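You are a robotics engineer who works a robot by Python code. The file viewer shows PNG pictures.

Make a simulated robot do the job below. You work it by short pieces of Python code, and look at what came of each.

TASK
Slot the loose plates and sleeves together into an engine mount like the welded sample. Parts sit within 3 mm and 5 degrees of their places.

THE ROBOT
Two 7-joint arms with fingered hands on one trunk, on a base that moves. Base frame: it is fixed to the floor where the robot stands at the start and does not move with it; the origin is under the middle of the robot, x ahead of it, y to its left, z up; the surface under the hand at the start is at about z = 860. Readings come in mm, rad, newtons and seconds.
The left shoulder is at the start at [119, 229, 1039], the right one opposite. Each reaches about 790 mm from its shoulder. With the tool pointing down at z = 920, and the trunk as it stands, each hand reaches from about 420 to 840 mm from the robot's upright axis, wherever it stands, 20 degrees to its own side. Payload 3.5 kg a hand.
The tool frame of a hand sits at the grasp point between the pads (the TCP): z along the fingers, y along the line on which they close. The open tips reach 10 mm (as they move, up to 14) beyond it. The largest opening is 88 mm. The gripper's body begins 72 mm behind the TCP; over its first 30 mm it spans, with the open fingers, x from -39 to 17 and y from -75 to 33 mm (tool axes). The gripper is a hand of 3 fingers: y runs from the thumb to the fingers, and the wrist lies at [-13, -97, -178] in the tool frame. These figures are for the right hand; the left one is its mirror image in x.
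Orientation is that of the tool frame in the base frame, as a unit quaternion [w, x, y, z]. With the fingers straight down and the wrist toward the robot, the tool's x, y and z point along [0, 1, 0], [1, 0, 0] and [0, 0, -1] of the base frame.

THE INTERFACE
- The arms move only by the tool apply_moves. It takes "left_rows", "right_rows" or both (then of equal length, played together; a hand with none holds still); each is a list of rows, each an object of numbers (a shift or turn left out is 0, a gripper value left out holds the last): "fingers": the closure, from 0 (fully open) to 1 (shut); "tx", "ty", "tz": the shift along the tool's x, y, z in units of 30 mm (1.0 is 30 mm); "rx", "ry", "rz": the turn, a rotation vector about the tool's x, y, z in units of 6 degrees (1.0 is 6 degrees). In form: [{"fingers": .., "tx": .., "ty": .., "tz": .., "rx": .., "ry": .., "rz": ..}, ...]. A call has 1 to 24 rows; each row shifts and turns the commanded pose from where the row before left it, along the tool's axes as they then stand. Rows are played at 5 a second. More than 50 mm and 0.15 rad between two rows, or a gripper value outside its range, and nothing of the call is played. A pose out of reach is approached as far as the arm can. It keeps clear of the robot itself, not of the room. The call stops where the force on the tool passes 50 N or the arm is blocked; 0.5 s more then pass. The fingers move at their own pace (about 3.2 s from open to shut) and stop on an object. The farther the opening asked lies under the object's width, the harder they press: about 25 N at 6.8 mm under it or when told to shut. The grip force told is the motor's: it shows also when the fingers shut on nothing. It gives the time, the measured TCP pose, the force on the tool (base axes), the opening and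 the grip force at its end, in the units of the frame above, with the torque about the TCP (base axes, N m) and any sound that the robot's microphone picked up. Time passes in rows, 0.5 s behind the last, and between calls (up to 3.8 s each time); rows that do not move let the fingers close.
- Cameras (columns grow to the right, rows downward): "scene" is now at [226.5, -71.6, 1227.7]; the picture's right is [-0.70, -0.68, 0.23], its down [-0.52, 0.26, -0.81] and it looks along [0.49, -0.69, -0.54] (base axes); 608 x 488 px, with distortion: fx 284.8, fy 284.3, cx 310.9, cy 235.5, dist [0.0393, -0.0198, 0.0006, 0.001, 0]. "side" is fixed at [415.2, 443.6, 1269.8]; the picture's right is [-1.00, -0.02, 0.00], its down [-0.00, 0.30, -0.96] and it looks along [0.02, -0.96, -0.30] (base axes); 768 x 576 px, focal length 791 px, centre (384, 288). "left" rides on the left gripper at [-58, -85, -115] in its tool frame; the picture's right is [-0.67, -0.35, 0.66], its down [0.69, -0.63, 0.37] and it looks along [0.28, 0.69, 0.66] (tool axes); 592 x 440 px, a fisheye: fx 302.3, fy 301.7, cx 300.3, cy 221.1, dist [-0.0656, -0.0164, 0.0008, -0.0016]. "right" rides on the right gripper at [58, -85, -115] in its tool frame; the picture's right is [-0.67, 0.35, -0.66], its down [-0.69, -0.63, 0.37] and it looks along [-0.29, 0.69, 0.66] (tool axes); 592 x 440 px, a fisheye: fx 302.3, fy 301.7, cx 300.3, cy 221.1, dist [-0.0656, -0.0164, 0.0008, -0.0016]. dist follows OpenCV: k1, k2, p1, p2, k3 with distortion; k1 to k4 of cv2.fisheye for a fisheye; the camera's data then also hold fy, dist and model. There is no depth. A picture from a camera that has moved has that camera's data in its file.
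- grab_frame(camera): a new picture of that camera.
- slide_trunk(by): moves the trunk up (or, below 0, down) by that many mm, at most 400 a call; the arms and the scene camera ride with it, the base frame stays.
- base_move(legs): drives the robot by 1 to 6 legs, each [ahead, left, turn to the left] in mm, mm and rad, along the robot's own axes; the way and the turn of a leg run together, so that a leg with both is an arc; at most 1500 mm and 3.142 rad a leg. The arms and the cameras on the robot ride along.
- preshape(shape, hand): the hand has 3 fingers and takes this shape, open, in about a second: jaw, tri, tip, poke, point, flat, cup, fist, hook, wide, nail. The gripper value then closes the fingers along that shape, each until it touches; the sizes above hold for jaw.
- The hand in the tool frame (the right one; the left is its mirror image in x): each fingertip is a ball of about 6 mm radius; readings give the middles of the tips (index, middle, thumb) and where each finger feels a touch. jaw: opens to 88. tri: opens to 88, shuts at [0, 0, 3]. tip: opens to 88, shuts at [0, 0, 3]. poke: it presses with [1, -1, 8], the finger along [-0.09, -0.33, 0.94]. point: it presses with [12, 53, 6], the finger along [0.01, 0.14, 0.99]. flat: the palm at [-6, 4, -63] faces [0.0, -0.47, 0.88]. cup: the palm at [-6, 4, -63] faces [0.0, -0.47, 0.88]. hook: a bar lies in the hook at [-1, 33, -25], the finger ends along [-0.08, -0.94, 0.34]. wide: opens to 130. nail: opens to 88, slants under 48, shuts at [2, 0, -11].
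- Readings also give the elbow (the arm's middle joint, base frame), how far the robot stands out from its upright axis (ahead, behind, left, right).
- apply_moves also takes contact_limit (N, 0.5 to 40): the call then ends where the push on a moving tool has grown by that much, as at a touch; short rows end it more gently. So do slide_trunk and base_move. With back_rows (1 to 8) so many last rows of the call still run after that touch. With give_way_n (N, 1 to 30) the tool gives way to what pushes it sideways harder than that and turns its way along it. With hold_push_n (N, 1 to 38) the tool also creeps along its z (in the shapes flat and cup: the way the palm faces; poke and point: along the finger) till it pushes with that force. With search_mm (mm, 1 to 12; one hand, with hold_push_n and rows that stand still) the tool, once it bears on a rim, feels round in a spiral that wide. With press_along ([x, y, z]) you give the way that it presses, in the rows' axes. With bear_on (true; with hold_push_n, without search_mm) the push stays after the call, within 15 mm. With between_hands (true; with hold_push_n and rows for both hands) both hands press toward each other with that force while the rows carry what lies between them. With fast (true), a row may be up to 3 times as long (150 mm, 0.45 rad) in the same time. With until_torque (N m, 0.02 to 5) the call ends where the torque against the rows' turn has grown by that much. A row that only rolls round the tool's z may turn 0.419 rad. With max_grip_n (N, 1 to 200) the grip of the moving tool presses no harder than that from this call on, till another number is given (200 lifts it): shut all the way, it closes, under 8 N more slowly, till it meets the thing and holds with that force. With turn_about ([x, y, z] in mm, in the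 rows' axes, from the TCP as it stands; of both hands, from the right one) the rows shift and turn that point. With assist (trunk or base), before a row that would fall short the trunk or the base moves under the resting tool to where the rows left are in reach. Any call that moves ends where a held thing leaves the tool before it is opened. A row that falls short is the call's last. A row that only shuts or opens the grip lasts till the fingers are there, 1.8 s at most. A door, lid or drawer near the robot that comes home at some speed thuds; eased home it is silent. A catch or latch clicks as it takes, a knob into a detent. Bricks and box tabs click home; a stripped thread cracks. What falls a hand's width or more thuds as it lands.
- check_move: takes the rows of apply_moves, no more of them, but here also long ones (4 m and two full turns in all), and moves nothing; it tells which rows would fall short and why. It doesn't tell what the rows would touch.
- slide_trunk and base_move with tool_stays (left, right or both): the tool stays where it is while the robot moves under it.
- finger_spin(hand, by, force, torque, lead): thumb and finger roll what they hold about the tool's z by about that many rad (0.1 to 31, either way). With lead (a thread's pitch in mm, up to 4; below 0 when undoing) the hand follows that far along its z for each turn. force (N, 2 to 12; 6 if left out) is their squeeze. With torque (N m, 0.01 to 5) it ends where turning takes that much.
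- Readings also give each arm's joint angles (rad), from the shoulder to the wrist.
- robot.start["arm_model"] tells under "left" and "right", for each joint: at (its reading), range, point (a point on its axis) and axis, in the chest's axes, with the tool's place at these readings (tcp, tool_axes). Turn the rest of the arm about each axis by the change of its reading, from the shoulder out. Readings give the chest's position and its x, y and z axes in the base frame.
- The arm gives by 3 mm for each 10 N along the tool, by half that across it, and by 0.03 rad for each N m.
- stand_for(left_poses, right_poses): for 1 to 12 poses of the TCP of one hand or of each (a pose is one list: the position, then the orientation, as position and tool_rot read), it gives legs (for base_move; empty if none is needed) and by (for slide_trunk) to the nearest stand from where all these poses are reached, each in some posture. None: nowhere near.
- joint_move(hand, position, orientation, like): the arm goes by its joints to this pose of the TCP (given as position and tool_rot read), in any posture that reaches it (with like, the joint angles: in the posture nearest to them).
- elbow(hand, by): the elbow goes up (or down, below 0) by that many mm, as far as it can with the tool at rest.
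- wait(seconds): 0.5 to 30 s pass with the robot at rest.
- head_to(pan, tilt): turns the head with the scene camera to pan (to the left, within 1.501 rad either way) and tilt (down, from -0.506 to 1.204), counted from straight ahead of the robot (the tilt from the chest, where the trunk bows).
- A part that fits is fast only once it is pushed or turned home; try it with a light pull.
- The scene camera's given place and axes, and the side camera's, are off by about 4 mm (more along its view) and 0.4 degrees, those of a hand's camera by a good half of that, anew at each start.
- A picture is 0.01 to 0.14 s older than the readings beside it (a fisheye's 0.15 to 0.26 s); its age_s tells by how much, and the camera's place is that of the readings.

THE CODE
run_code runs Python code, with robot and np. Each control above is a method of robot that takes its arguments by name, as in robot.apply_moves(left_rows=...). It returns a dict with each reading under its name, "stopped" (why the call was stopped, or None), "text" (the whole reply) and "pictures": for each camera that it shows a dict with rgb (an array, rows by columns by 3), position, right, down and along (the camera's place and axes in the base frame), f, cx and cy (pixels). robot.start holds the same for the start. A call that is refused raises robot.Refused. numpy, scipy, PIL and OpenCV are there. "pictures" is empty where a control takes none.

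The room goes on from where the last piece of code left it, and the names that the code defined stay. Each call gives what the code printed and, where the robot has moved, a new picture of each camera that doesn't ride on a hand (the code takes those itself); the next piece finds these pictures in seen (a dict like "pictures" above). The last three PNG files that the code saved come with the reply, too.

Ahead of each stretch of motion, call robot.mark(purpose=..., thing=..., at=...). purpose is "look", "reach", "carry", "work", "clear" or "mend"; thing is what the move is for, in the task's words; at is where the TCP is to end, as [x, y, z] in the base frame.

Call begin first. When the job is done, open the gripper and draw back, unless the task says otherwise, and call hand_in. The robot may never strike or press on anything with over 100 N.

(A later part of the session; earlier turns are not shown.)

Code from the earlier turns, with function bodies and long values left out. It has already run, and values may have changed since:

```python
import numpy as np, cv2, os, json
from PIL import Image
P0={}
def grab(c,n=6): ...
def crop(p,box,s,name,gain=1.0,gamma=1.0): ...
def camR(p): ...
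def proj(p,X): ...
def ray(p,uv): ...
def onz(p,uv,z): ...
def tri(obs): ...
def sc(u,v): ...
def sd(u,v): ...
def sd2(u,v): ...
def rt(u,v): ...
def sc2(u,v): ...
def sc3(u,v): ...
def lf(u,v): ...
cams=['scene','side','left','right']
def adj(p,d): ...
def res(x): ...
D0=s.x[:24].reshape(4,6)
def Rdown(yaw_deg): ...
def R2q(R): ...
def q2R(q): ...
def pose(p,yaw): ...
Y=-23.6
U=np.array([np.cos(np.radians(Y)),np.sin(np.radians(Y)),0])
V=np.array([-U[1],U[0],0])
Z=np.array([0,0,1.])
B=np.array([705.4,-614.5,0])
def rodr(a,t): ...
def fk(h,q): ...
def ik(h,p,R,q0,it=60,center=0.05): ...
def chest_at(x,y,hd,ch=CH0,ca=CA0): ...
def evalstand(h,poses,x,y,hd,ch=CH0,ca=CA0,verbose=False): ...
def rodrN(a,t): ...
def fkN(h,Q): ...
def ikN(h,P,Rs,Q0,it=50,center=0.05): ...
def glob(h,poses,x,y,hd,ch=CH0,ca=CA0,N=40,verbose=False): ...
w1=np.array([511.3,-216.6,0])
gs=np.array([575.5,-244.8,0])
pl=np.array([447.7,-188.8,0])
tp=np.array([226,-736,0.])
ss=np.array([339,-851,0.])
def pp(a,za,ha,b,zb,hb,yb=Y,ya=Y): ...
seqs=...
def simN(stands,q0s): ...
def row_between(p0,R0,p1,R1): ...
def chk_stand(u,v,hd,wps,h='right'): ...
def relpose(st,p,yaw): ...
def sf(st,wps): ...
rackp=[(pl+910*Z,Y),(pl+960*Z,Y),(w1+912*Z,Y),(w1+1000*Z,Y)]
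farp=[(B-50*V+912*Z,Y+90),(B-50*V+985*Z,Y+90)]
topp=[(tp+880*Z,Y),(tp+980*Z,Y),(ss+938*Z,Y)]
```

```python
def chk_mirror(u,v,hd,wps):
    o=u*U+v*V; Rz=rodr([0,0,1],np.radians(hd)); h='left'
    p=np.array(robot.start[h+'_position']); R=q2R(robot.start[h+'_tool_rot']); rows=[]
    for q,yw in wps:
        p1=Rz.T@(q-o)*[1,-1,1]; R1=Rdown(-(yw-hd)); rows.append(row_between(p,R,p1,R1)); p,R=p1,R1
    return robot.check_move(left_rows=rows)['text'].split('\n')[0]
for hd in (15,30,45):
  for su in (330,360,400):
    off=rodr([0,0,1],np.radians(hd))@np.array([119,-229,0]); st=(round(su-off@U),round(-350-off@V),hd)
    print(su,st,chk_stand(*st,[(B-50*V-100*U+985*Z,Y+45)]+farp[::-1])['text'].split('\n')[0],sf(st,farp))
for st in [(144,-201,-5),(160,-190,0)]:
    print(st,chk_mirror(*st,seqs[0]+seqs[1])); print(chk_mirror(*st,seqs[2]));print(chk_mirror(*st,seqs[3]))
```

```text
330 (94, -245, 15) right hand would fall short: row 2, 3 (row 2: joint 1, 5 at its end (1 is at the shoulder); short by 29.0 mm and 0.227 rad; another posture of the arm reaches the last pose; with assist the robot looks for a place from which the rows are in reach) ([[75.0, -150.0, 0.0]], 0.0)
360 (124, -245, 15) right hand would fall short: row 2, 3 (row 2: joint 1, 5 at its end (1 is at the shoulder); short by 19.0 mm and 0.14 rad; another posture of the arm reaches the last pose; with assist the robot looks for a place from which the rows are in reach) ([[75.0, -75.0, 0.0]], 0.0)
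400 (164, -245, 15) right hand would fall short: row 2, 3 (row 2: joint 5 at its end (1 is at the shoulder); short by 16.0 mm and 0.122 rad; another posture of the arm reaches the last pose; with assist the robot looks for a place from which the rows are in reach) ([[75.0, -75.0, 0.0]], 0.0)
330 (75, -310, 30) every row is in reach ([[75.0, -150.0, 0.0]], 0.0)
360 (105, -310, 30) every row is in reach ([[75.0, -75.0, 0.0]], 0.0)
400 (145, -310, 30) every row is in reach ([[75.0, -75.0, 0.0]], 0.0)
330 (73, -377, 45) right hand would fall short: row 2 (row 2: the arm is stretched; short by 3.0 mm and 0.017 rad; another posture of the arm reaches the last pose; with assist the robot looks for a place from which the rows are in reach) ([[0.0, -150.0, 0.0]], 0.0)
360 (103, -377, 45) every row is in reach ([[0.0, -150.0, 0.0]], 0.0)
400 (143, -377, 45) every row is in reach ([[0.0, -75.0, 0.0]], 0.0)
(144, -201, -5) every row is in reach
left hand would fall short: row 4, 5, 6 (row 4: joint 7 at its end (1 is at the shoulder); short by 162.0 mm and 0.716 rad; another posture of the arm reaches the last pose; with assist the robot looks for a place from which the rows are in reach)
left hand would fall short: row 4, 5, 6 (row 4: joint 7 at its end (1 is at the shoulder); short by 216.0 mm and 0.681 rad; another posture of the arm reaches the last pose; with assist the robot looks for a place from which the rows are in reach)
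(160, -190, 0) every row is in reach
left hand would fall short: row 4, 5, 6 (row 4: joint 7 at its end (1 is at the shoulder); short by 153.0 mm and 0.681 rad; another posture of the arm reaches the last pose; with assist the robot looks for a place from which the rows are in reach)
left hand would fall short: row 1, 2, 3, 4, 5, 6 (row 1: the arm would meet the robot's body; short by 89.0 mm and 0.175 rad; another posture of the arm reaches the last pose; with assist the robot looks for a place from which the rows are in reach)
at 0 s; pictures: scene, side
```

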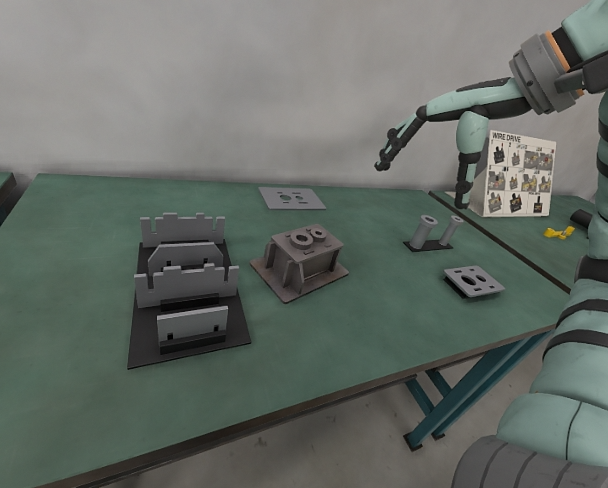

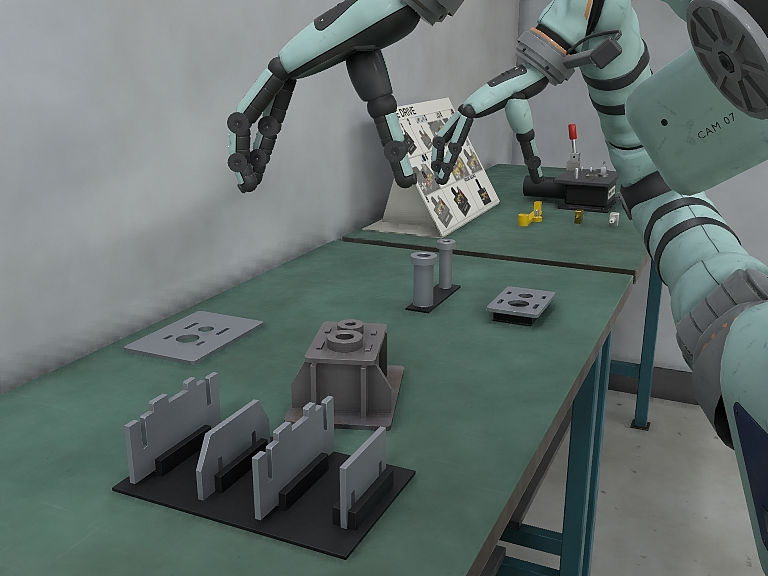

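```python
p=np.array(robot.start['left_position']); R=q2R(robot.start['left_tool_rot'])
c=robot.check_move(left_rows=[row_between(p,R,np.array([393,209,1186.]),Rdown(5))])['text']; print(c)
assert c.startswith('every')
robot.mark(purpose='reach',thing='side plate in the rack',at=[639,-272,915])
r=robot.base_move(legs=[[64,-236.5,-0.083]],tool_stays='left')
print(r['text'])
```

```text
every row is in reach
left fingertips at the last pose, as now bent (base frame): [[441.0, 210.0, 1185.0], [440.0, 224.0, 1184.0], [342.0, 206.0, 1185.0]]
time_s: 5.7
left_position: [460.1, -68.7, 1186.1]
left_tool_rot: [0.001, 0.706, 0.708, -0.002]
left_wrist_force: [-0.2, 0.2, 0.3]
left_ft_torque: [-0.03, -0.01, 0.01]
left_finger_gap: 87.8
left_grip_force: 0.0
left_shape: jaw
left_fingertips: [[-4.4, 49.2, 2.4], [9.2, 49.6, 3.2], [-1.1, -50.4, 1.2]]
left_joint angles: [2.986, 1.506, -1.595, 1.986, -1.96, 2.208, -2.765]
left_elbow: [289.5, 184.0, 1229.7]
right_position: [343.4, -654.3, 1132.5]
right_tool_rot: [-0.002, 0.735, 0.678, 0.0]
right_wrist_force: [-0.3, 0.2, -0.1]
right_ft_torque: [0.0, -0.02, -0.02]
right_finger_gap: 87.6
right_grip_force: 0.0
right_shape: jaw
right_fingertips: [[5.1, 49.6, 2.5], [-8.6, 50.3, 3.1], [0.0, -50.2, 0.7]]
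right_joint angles: [-0.618, 1.702, 2.018, 2.009, 2.85, -2.412, 1.531]
right_elbow: [104.7, -780.5, 1092.1]
trunk travel left (down, up): [-106.0, 349.0]
robot x, y, heading: [51.1, -246.6, -0.081]
stands out: [456.0, 250.0, 513.0, 600.0]
chest position: [121.8, -248.2, 1016.8]
chest axes: [[0.9459, -0.0758, -0.3156], [0.08, 0.9968, 0.0003], [0.3146, -0.0255, 0.9489]]
head pan, tilt: [-0.829, 0.365]
at 6 s; pictures: scene, side
```

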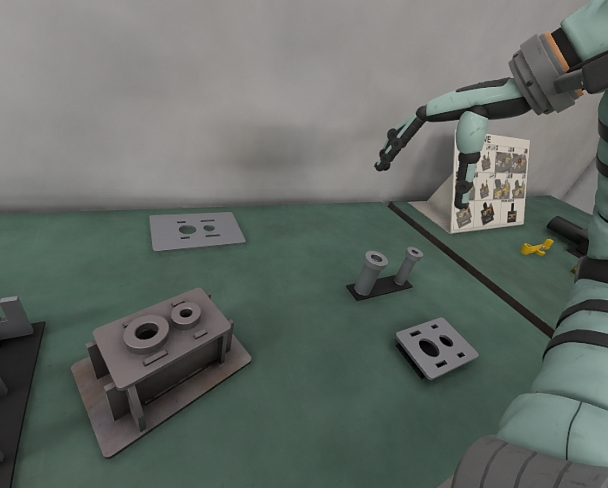

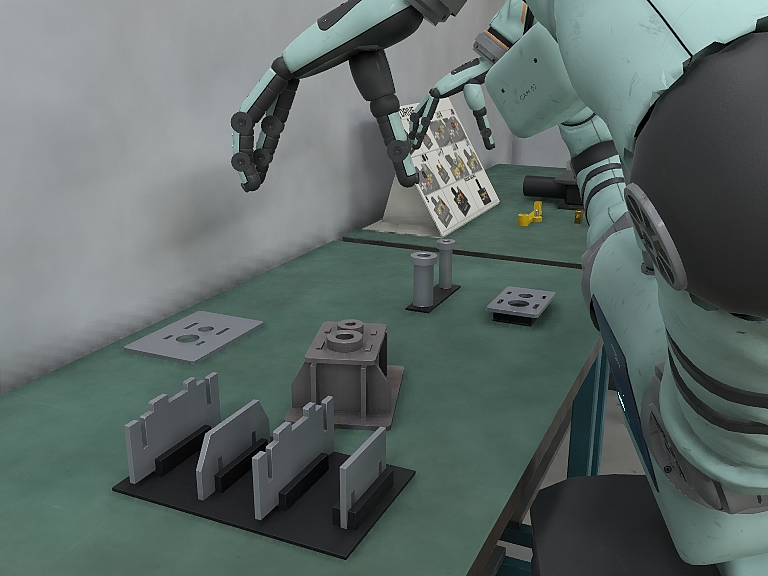

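```python
ST=r
P1={c:grab(c,10) for c in ['scene','side','left','right']}
g=robot.grab_frame(camera='right'); print(g.keys())
crop(P1['scene'],(60,280,260,465),7,'a.png',1.6)
crop(P1['scene'],(335,235,495,390),8,'b.png',1.5)
crop(P1['right'],(0,0,592,440),2,'c.png',1.3)
```

```text
dict_keys(['stopped', 'text', 'taken', 'pictures'])
at 6 s; pictures: a.png, b.png, c.png
```

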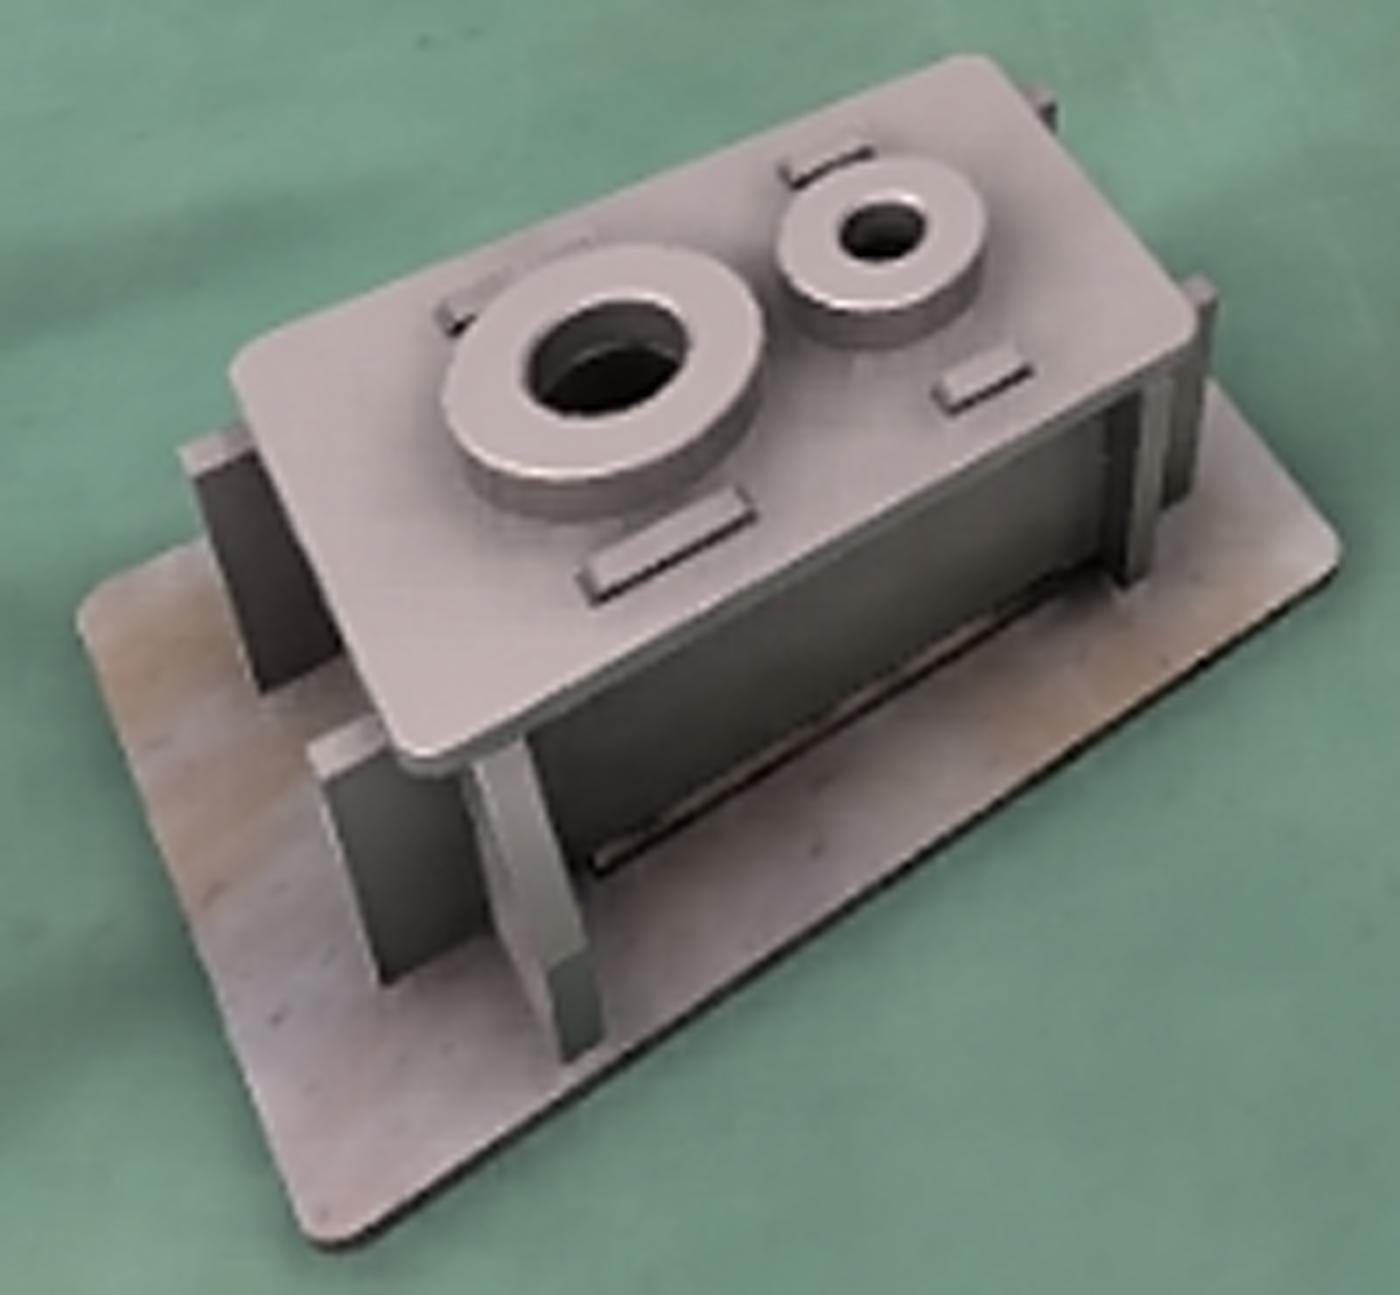

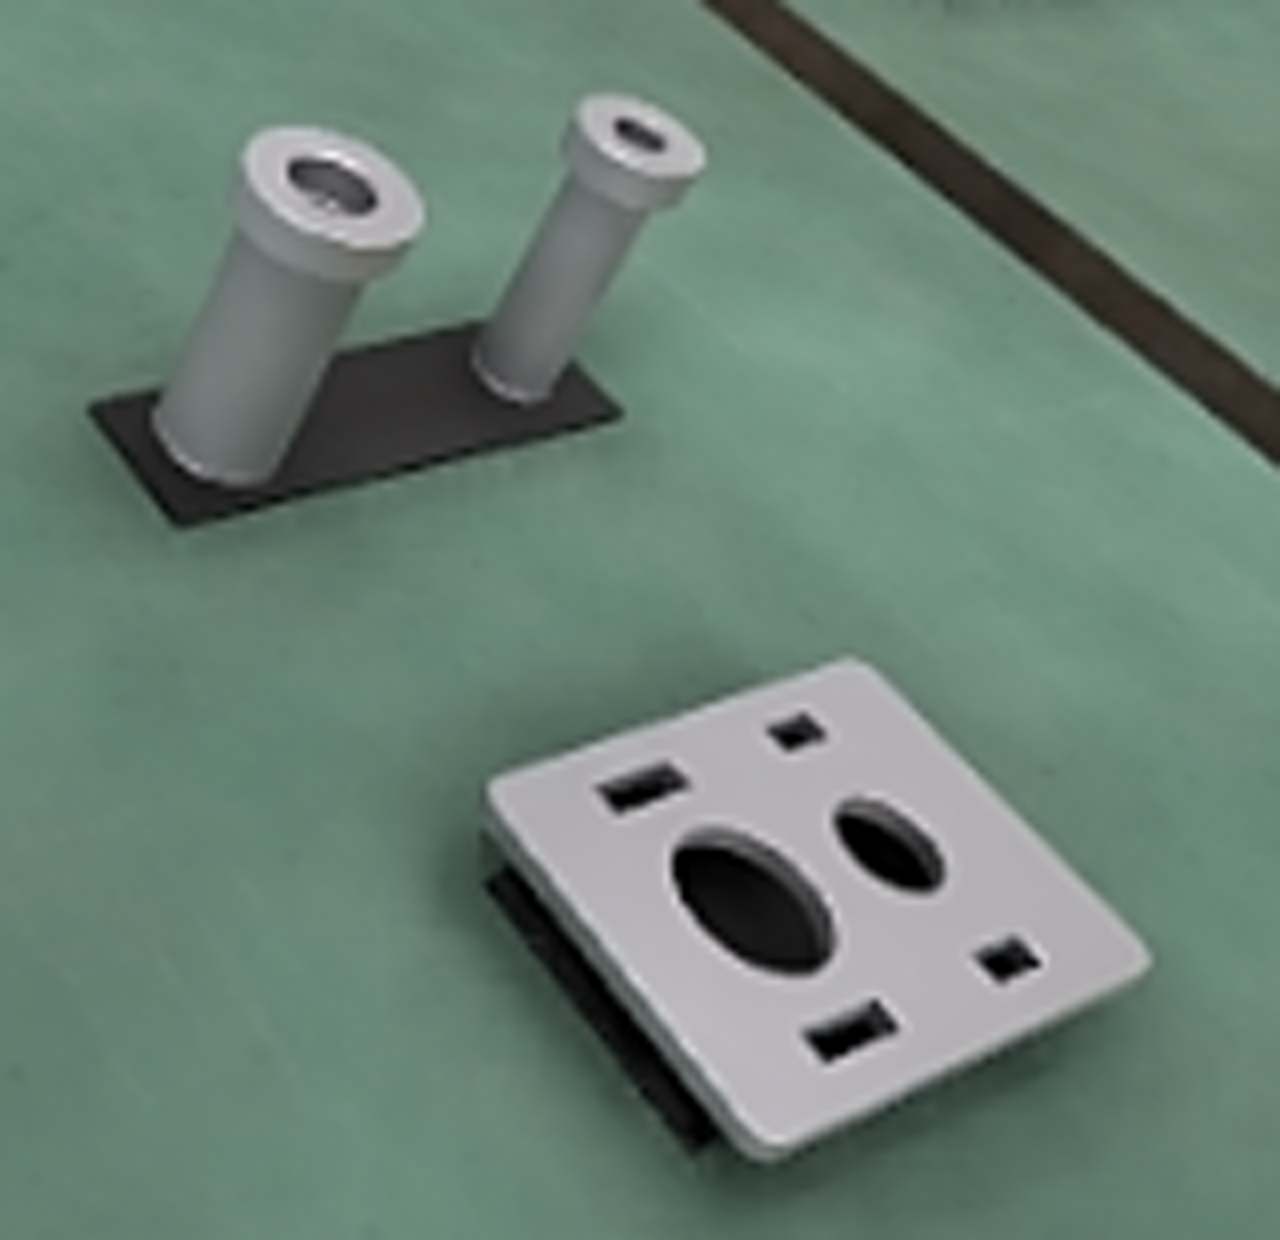

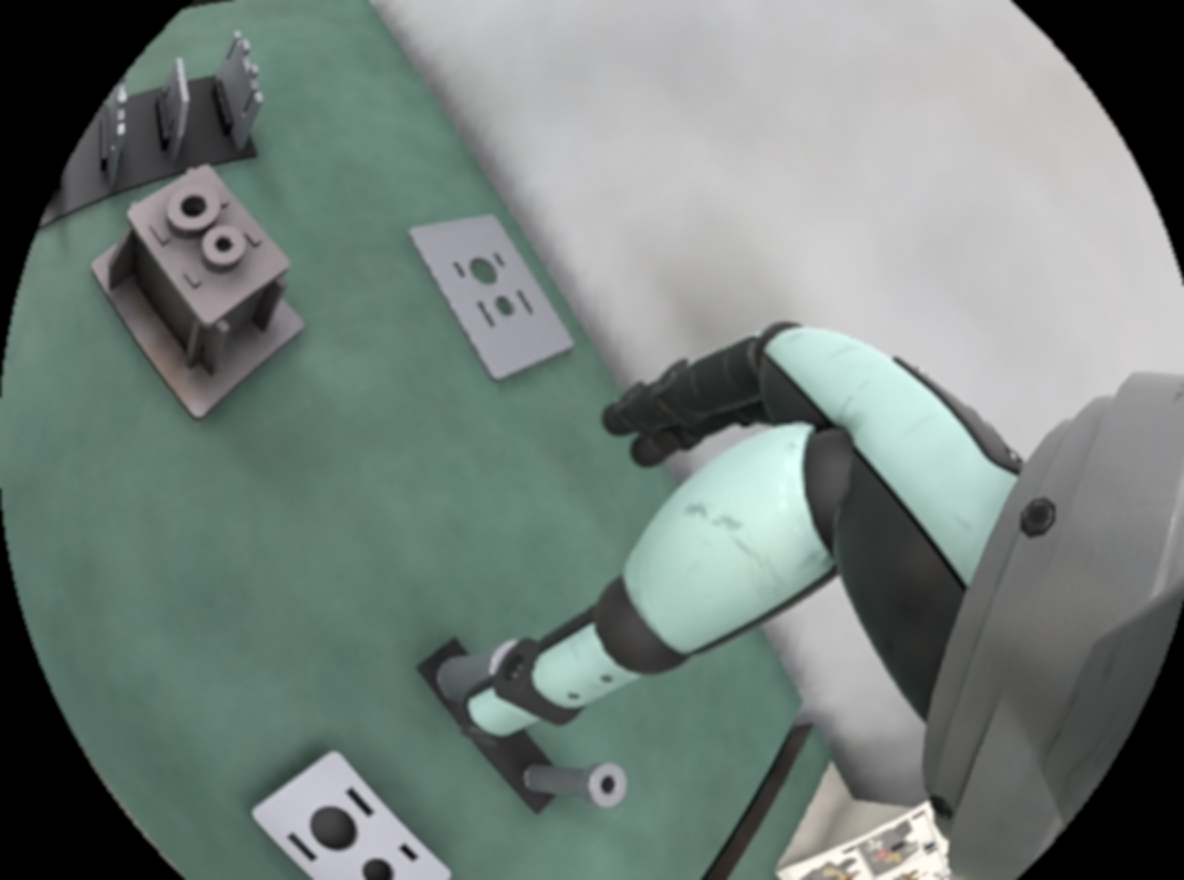

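```python
Dc={c:D0[i].copy() for i,c in enumerate(cams)}
def A_(p): return adj(p,Dc[p['name']])
def rect(p,o,ex,ey,rx,ry,s=6,gain=1.5,grid=10):
    xs=np.arange(rx[0],rx[1],1/s)+.5/s; ys=np.arange(ry[1],ry[0],-1/s)-.5/s
    XX,YY=np.meshgrid(xs,ys); Pw=np.array(o)+XX.reshape(-1,1)*ex+YY.reshape(-1,1)*ey
    uv=(proj(p,Pw)-.5).astype(np.float32)
    im=cv2.remap(p['f32'].astype(np.float32),uv[:,0].reshape(XX.shape),uv[:,1].reshape(XX.shape),cv2.INTER_CUBIC)
    im=np.clip(im*gain,0,255).astype(np.uint8); ov=im.copy()
    if grid:
        for x in range(int(np.ceil(rx[0]/grid))*grid,int(rx[1]),grid):
            X=int((x-rx[0])*s); cv2.line(ov,(X,0),(X,im.shape[0]),(255,255,0),1); cv2.putText(im,str(x),(X+1,10),0,.35,(255,255,255)); cv2.putText(ov,str(x),(X+1,10),0,.35,(255,255,255))
        for y in range(int(np.ceil(ry[0]/grid))*grid,int(ry[1]),grid):
            Yy=int((ry[1]-y)*s); cv2.line(ov,(0,Yy),(im.shape[1],Yy),(255,255,0),1); cv2.putText(im,str(y),(1,Yy-2),0,.35,(255,255,255)); cv2.putText(ov,str(y),(1,Yy-2),0,.35,(255,255,255))
    return cv2.addWeighted(im,.7,ov,.3,0)
def save(ims,name,axis=0):
    if isinstance(ims,list):
        m=max(i.shape[1-axis] for i in ims)
        ims=np.concatenate([np.pad(i,((0,m-i.shape[0] if axis==1 else 0),(0,m-i.shape[1] if axis==0 else 0),(0,0))) for i in ims],axis)
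    Image.fromarray(ims).save(name)
save([rect(A_(P0[c]),w1-3*U,V,Z,(-80,80),(855,945),5) for c in ['scene','side','right']],'a.png')
save([np.concatenate([rect(A_(P0[c]),o-3*U,V,Z,(-65,65),(855,935),5) for o in (gs,pl)],1) for c in ['scene','side','right']],'b.png')
ys_=-5.2; Us=np.array([np.cos(np.radians(ys_)),np.sin(np.radians(ys_)),0]); Vs=np.cross(Z,Us)
save([rect(A_(P1['scene']),[477.3,-427.3,933],Vs,-Us,(-90,90),(-45,45),5),rect(A_(P1['scene']),[226,-736,881],V,-U,(-90,90),(-45,45),5),rect(A_(P1['right']),B+866*Z,V,-U,(-90,90),(-65,65),5)],'c.png')
```

```text
at 6 s; pictures: a.png, b.png, c.png
```

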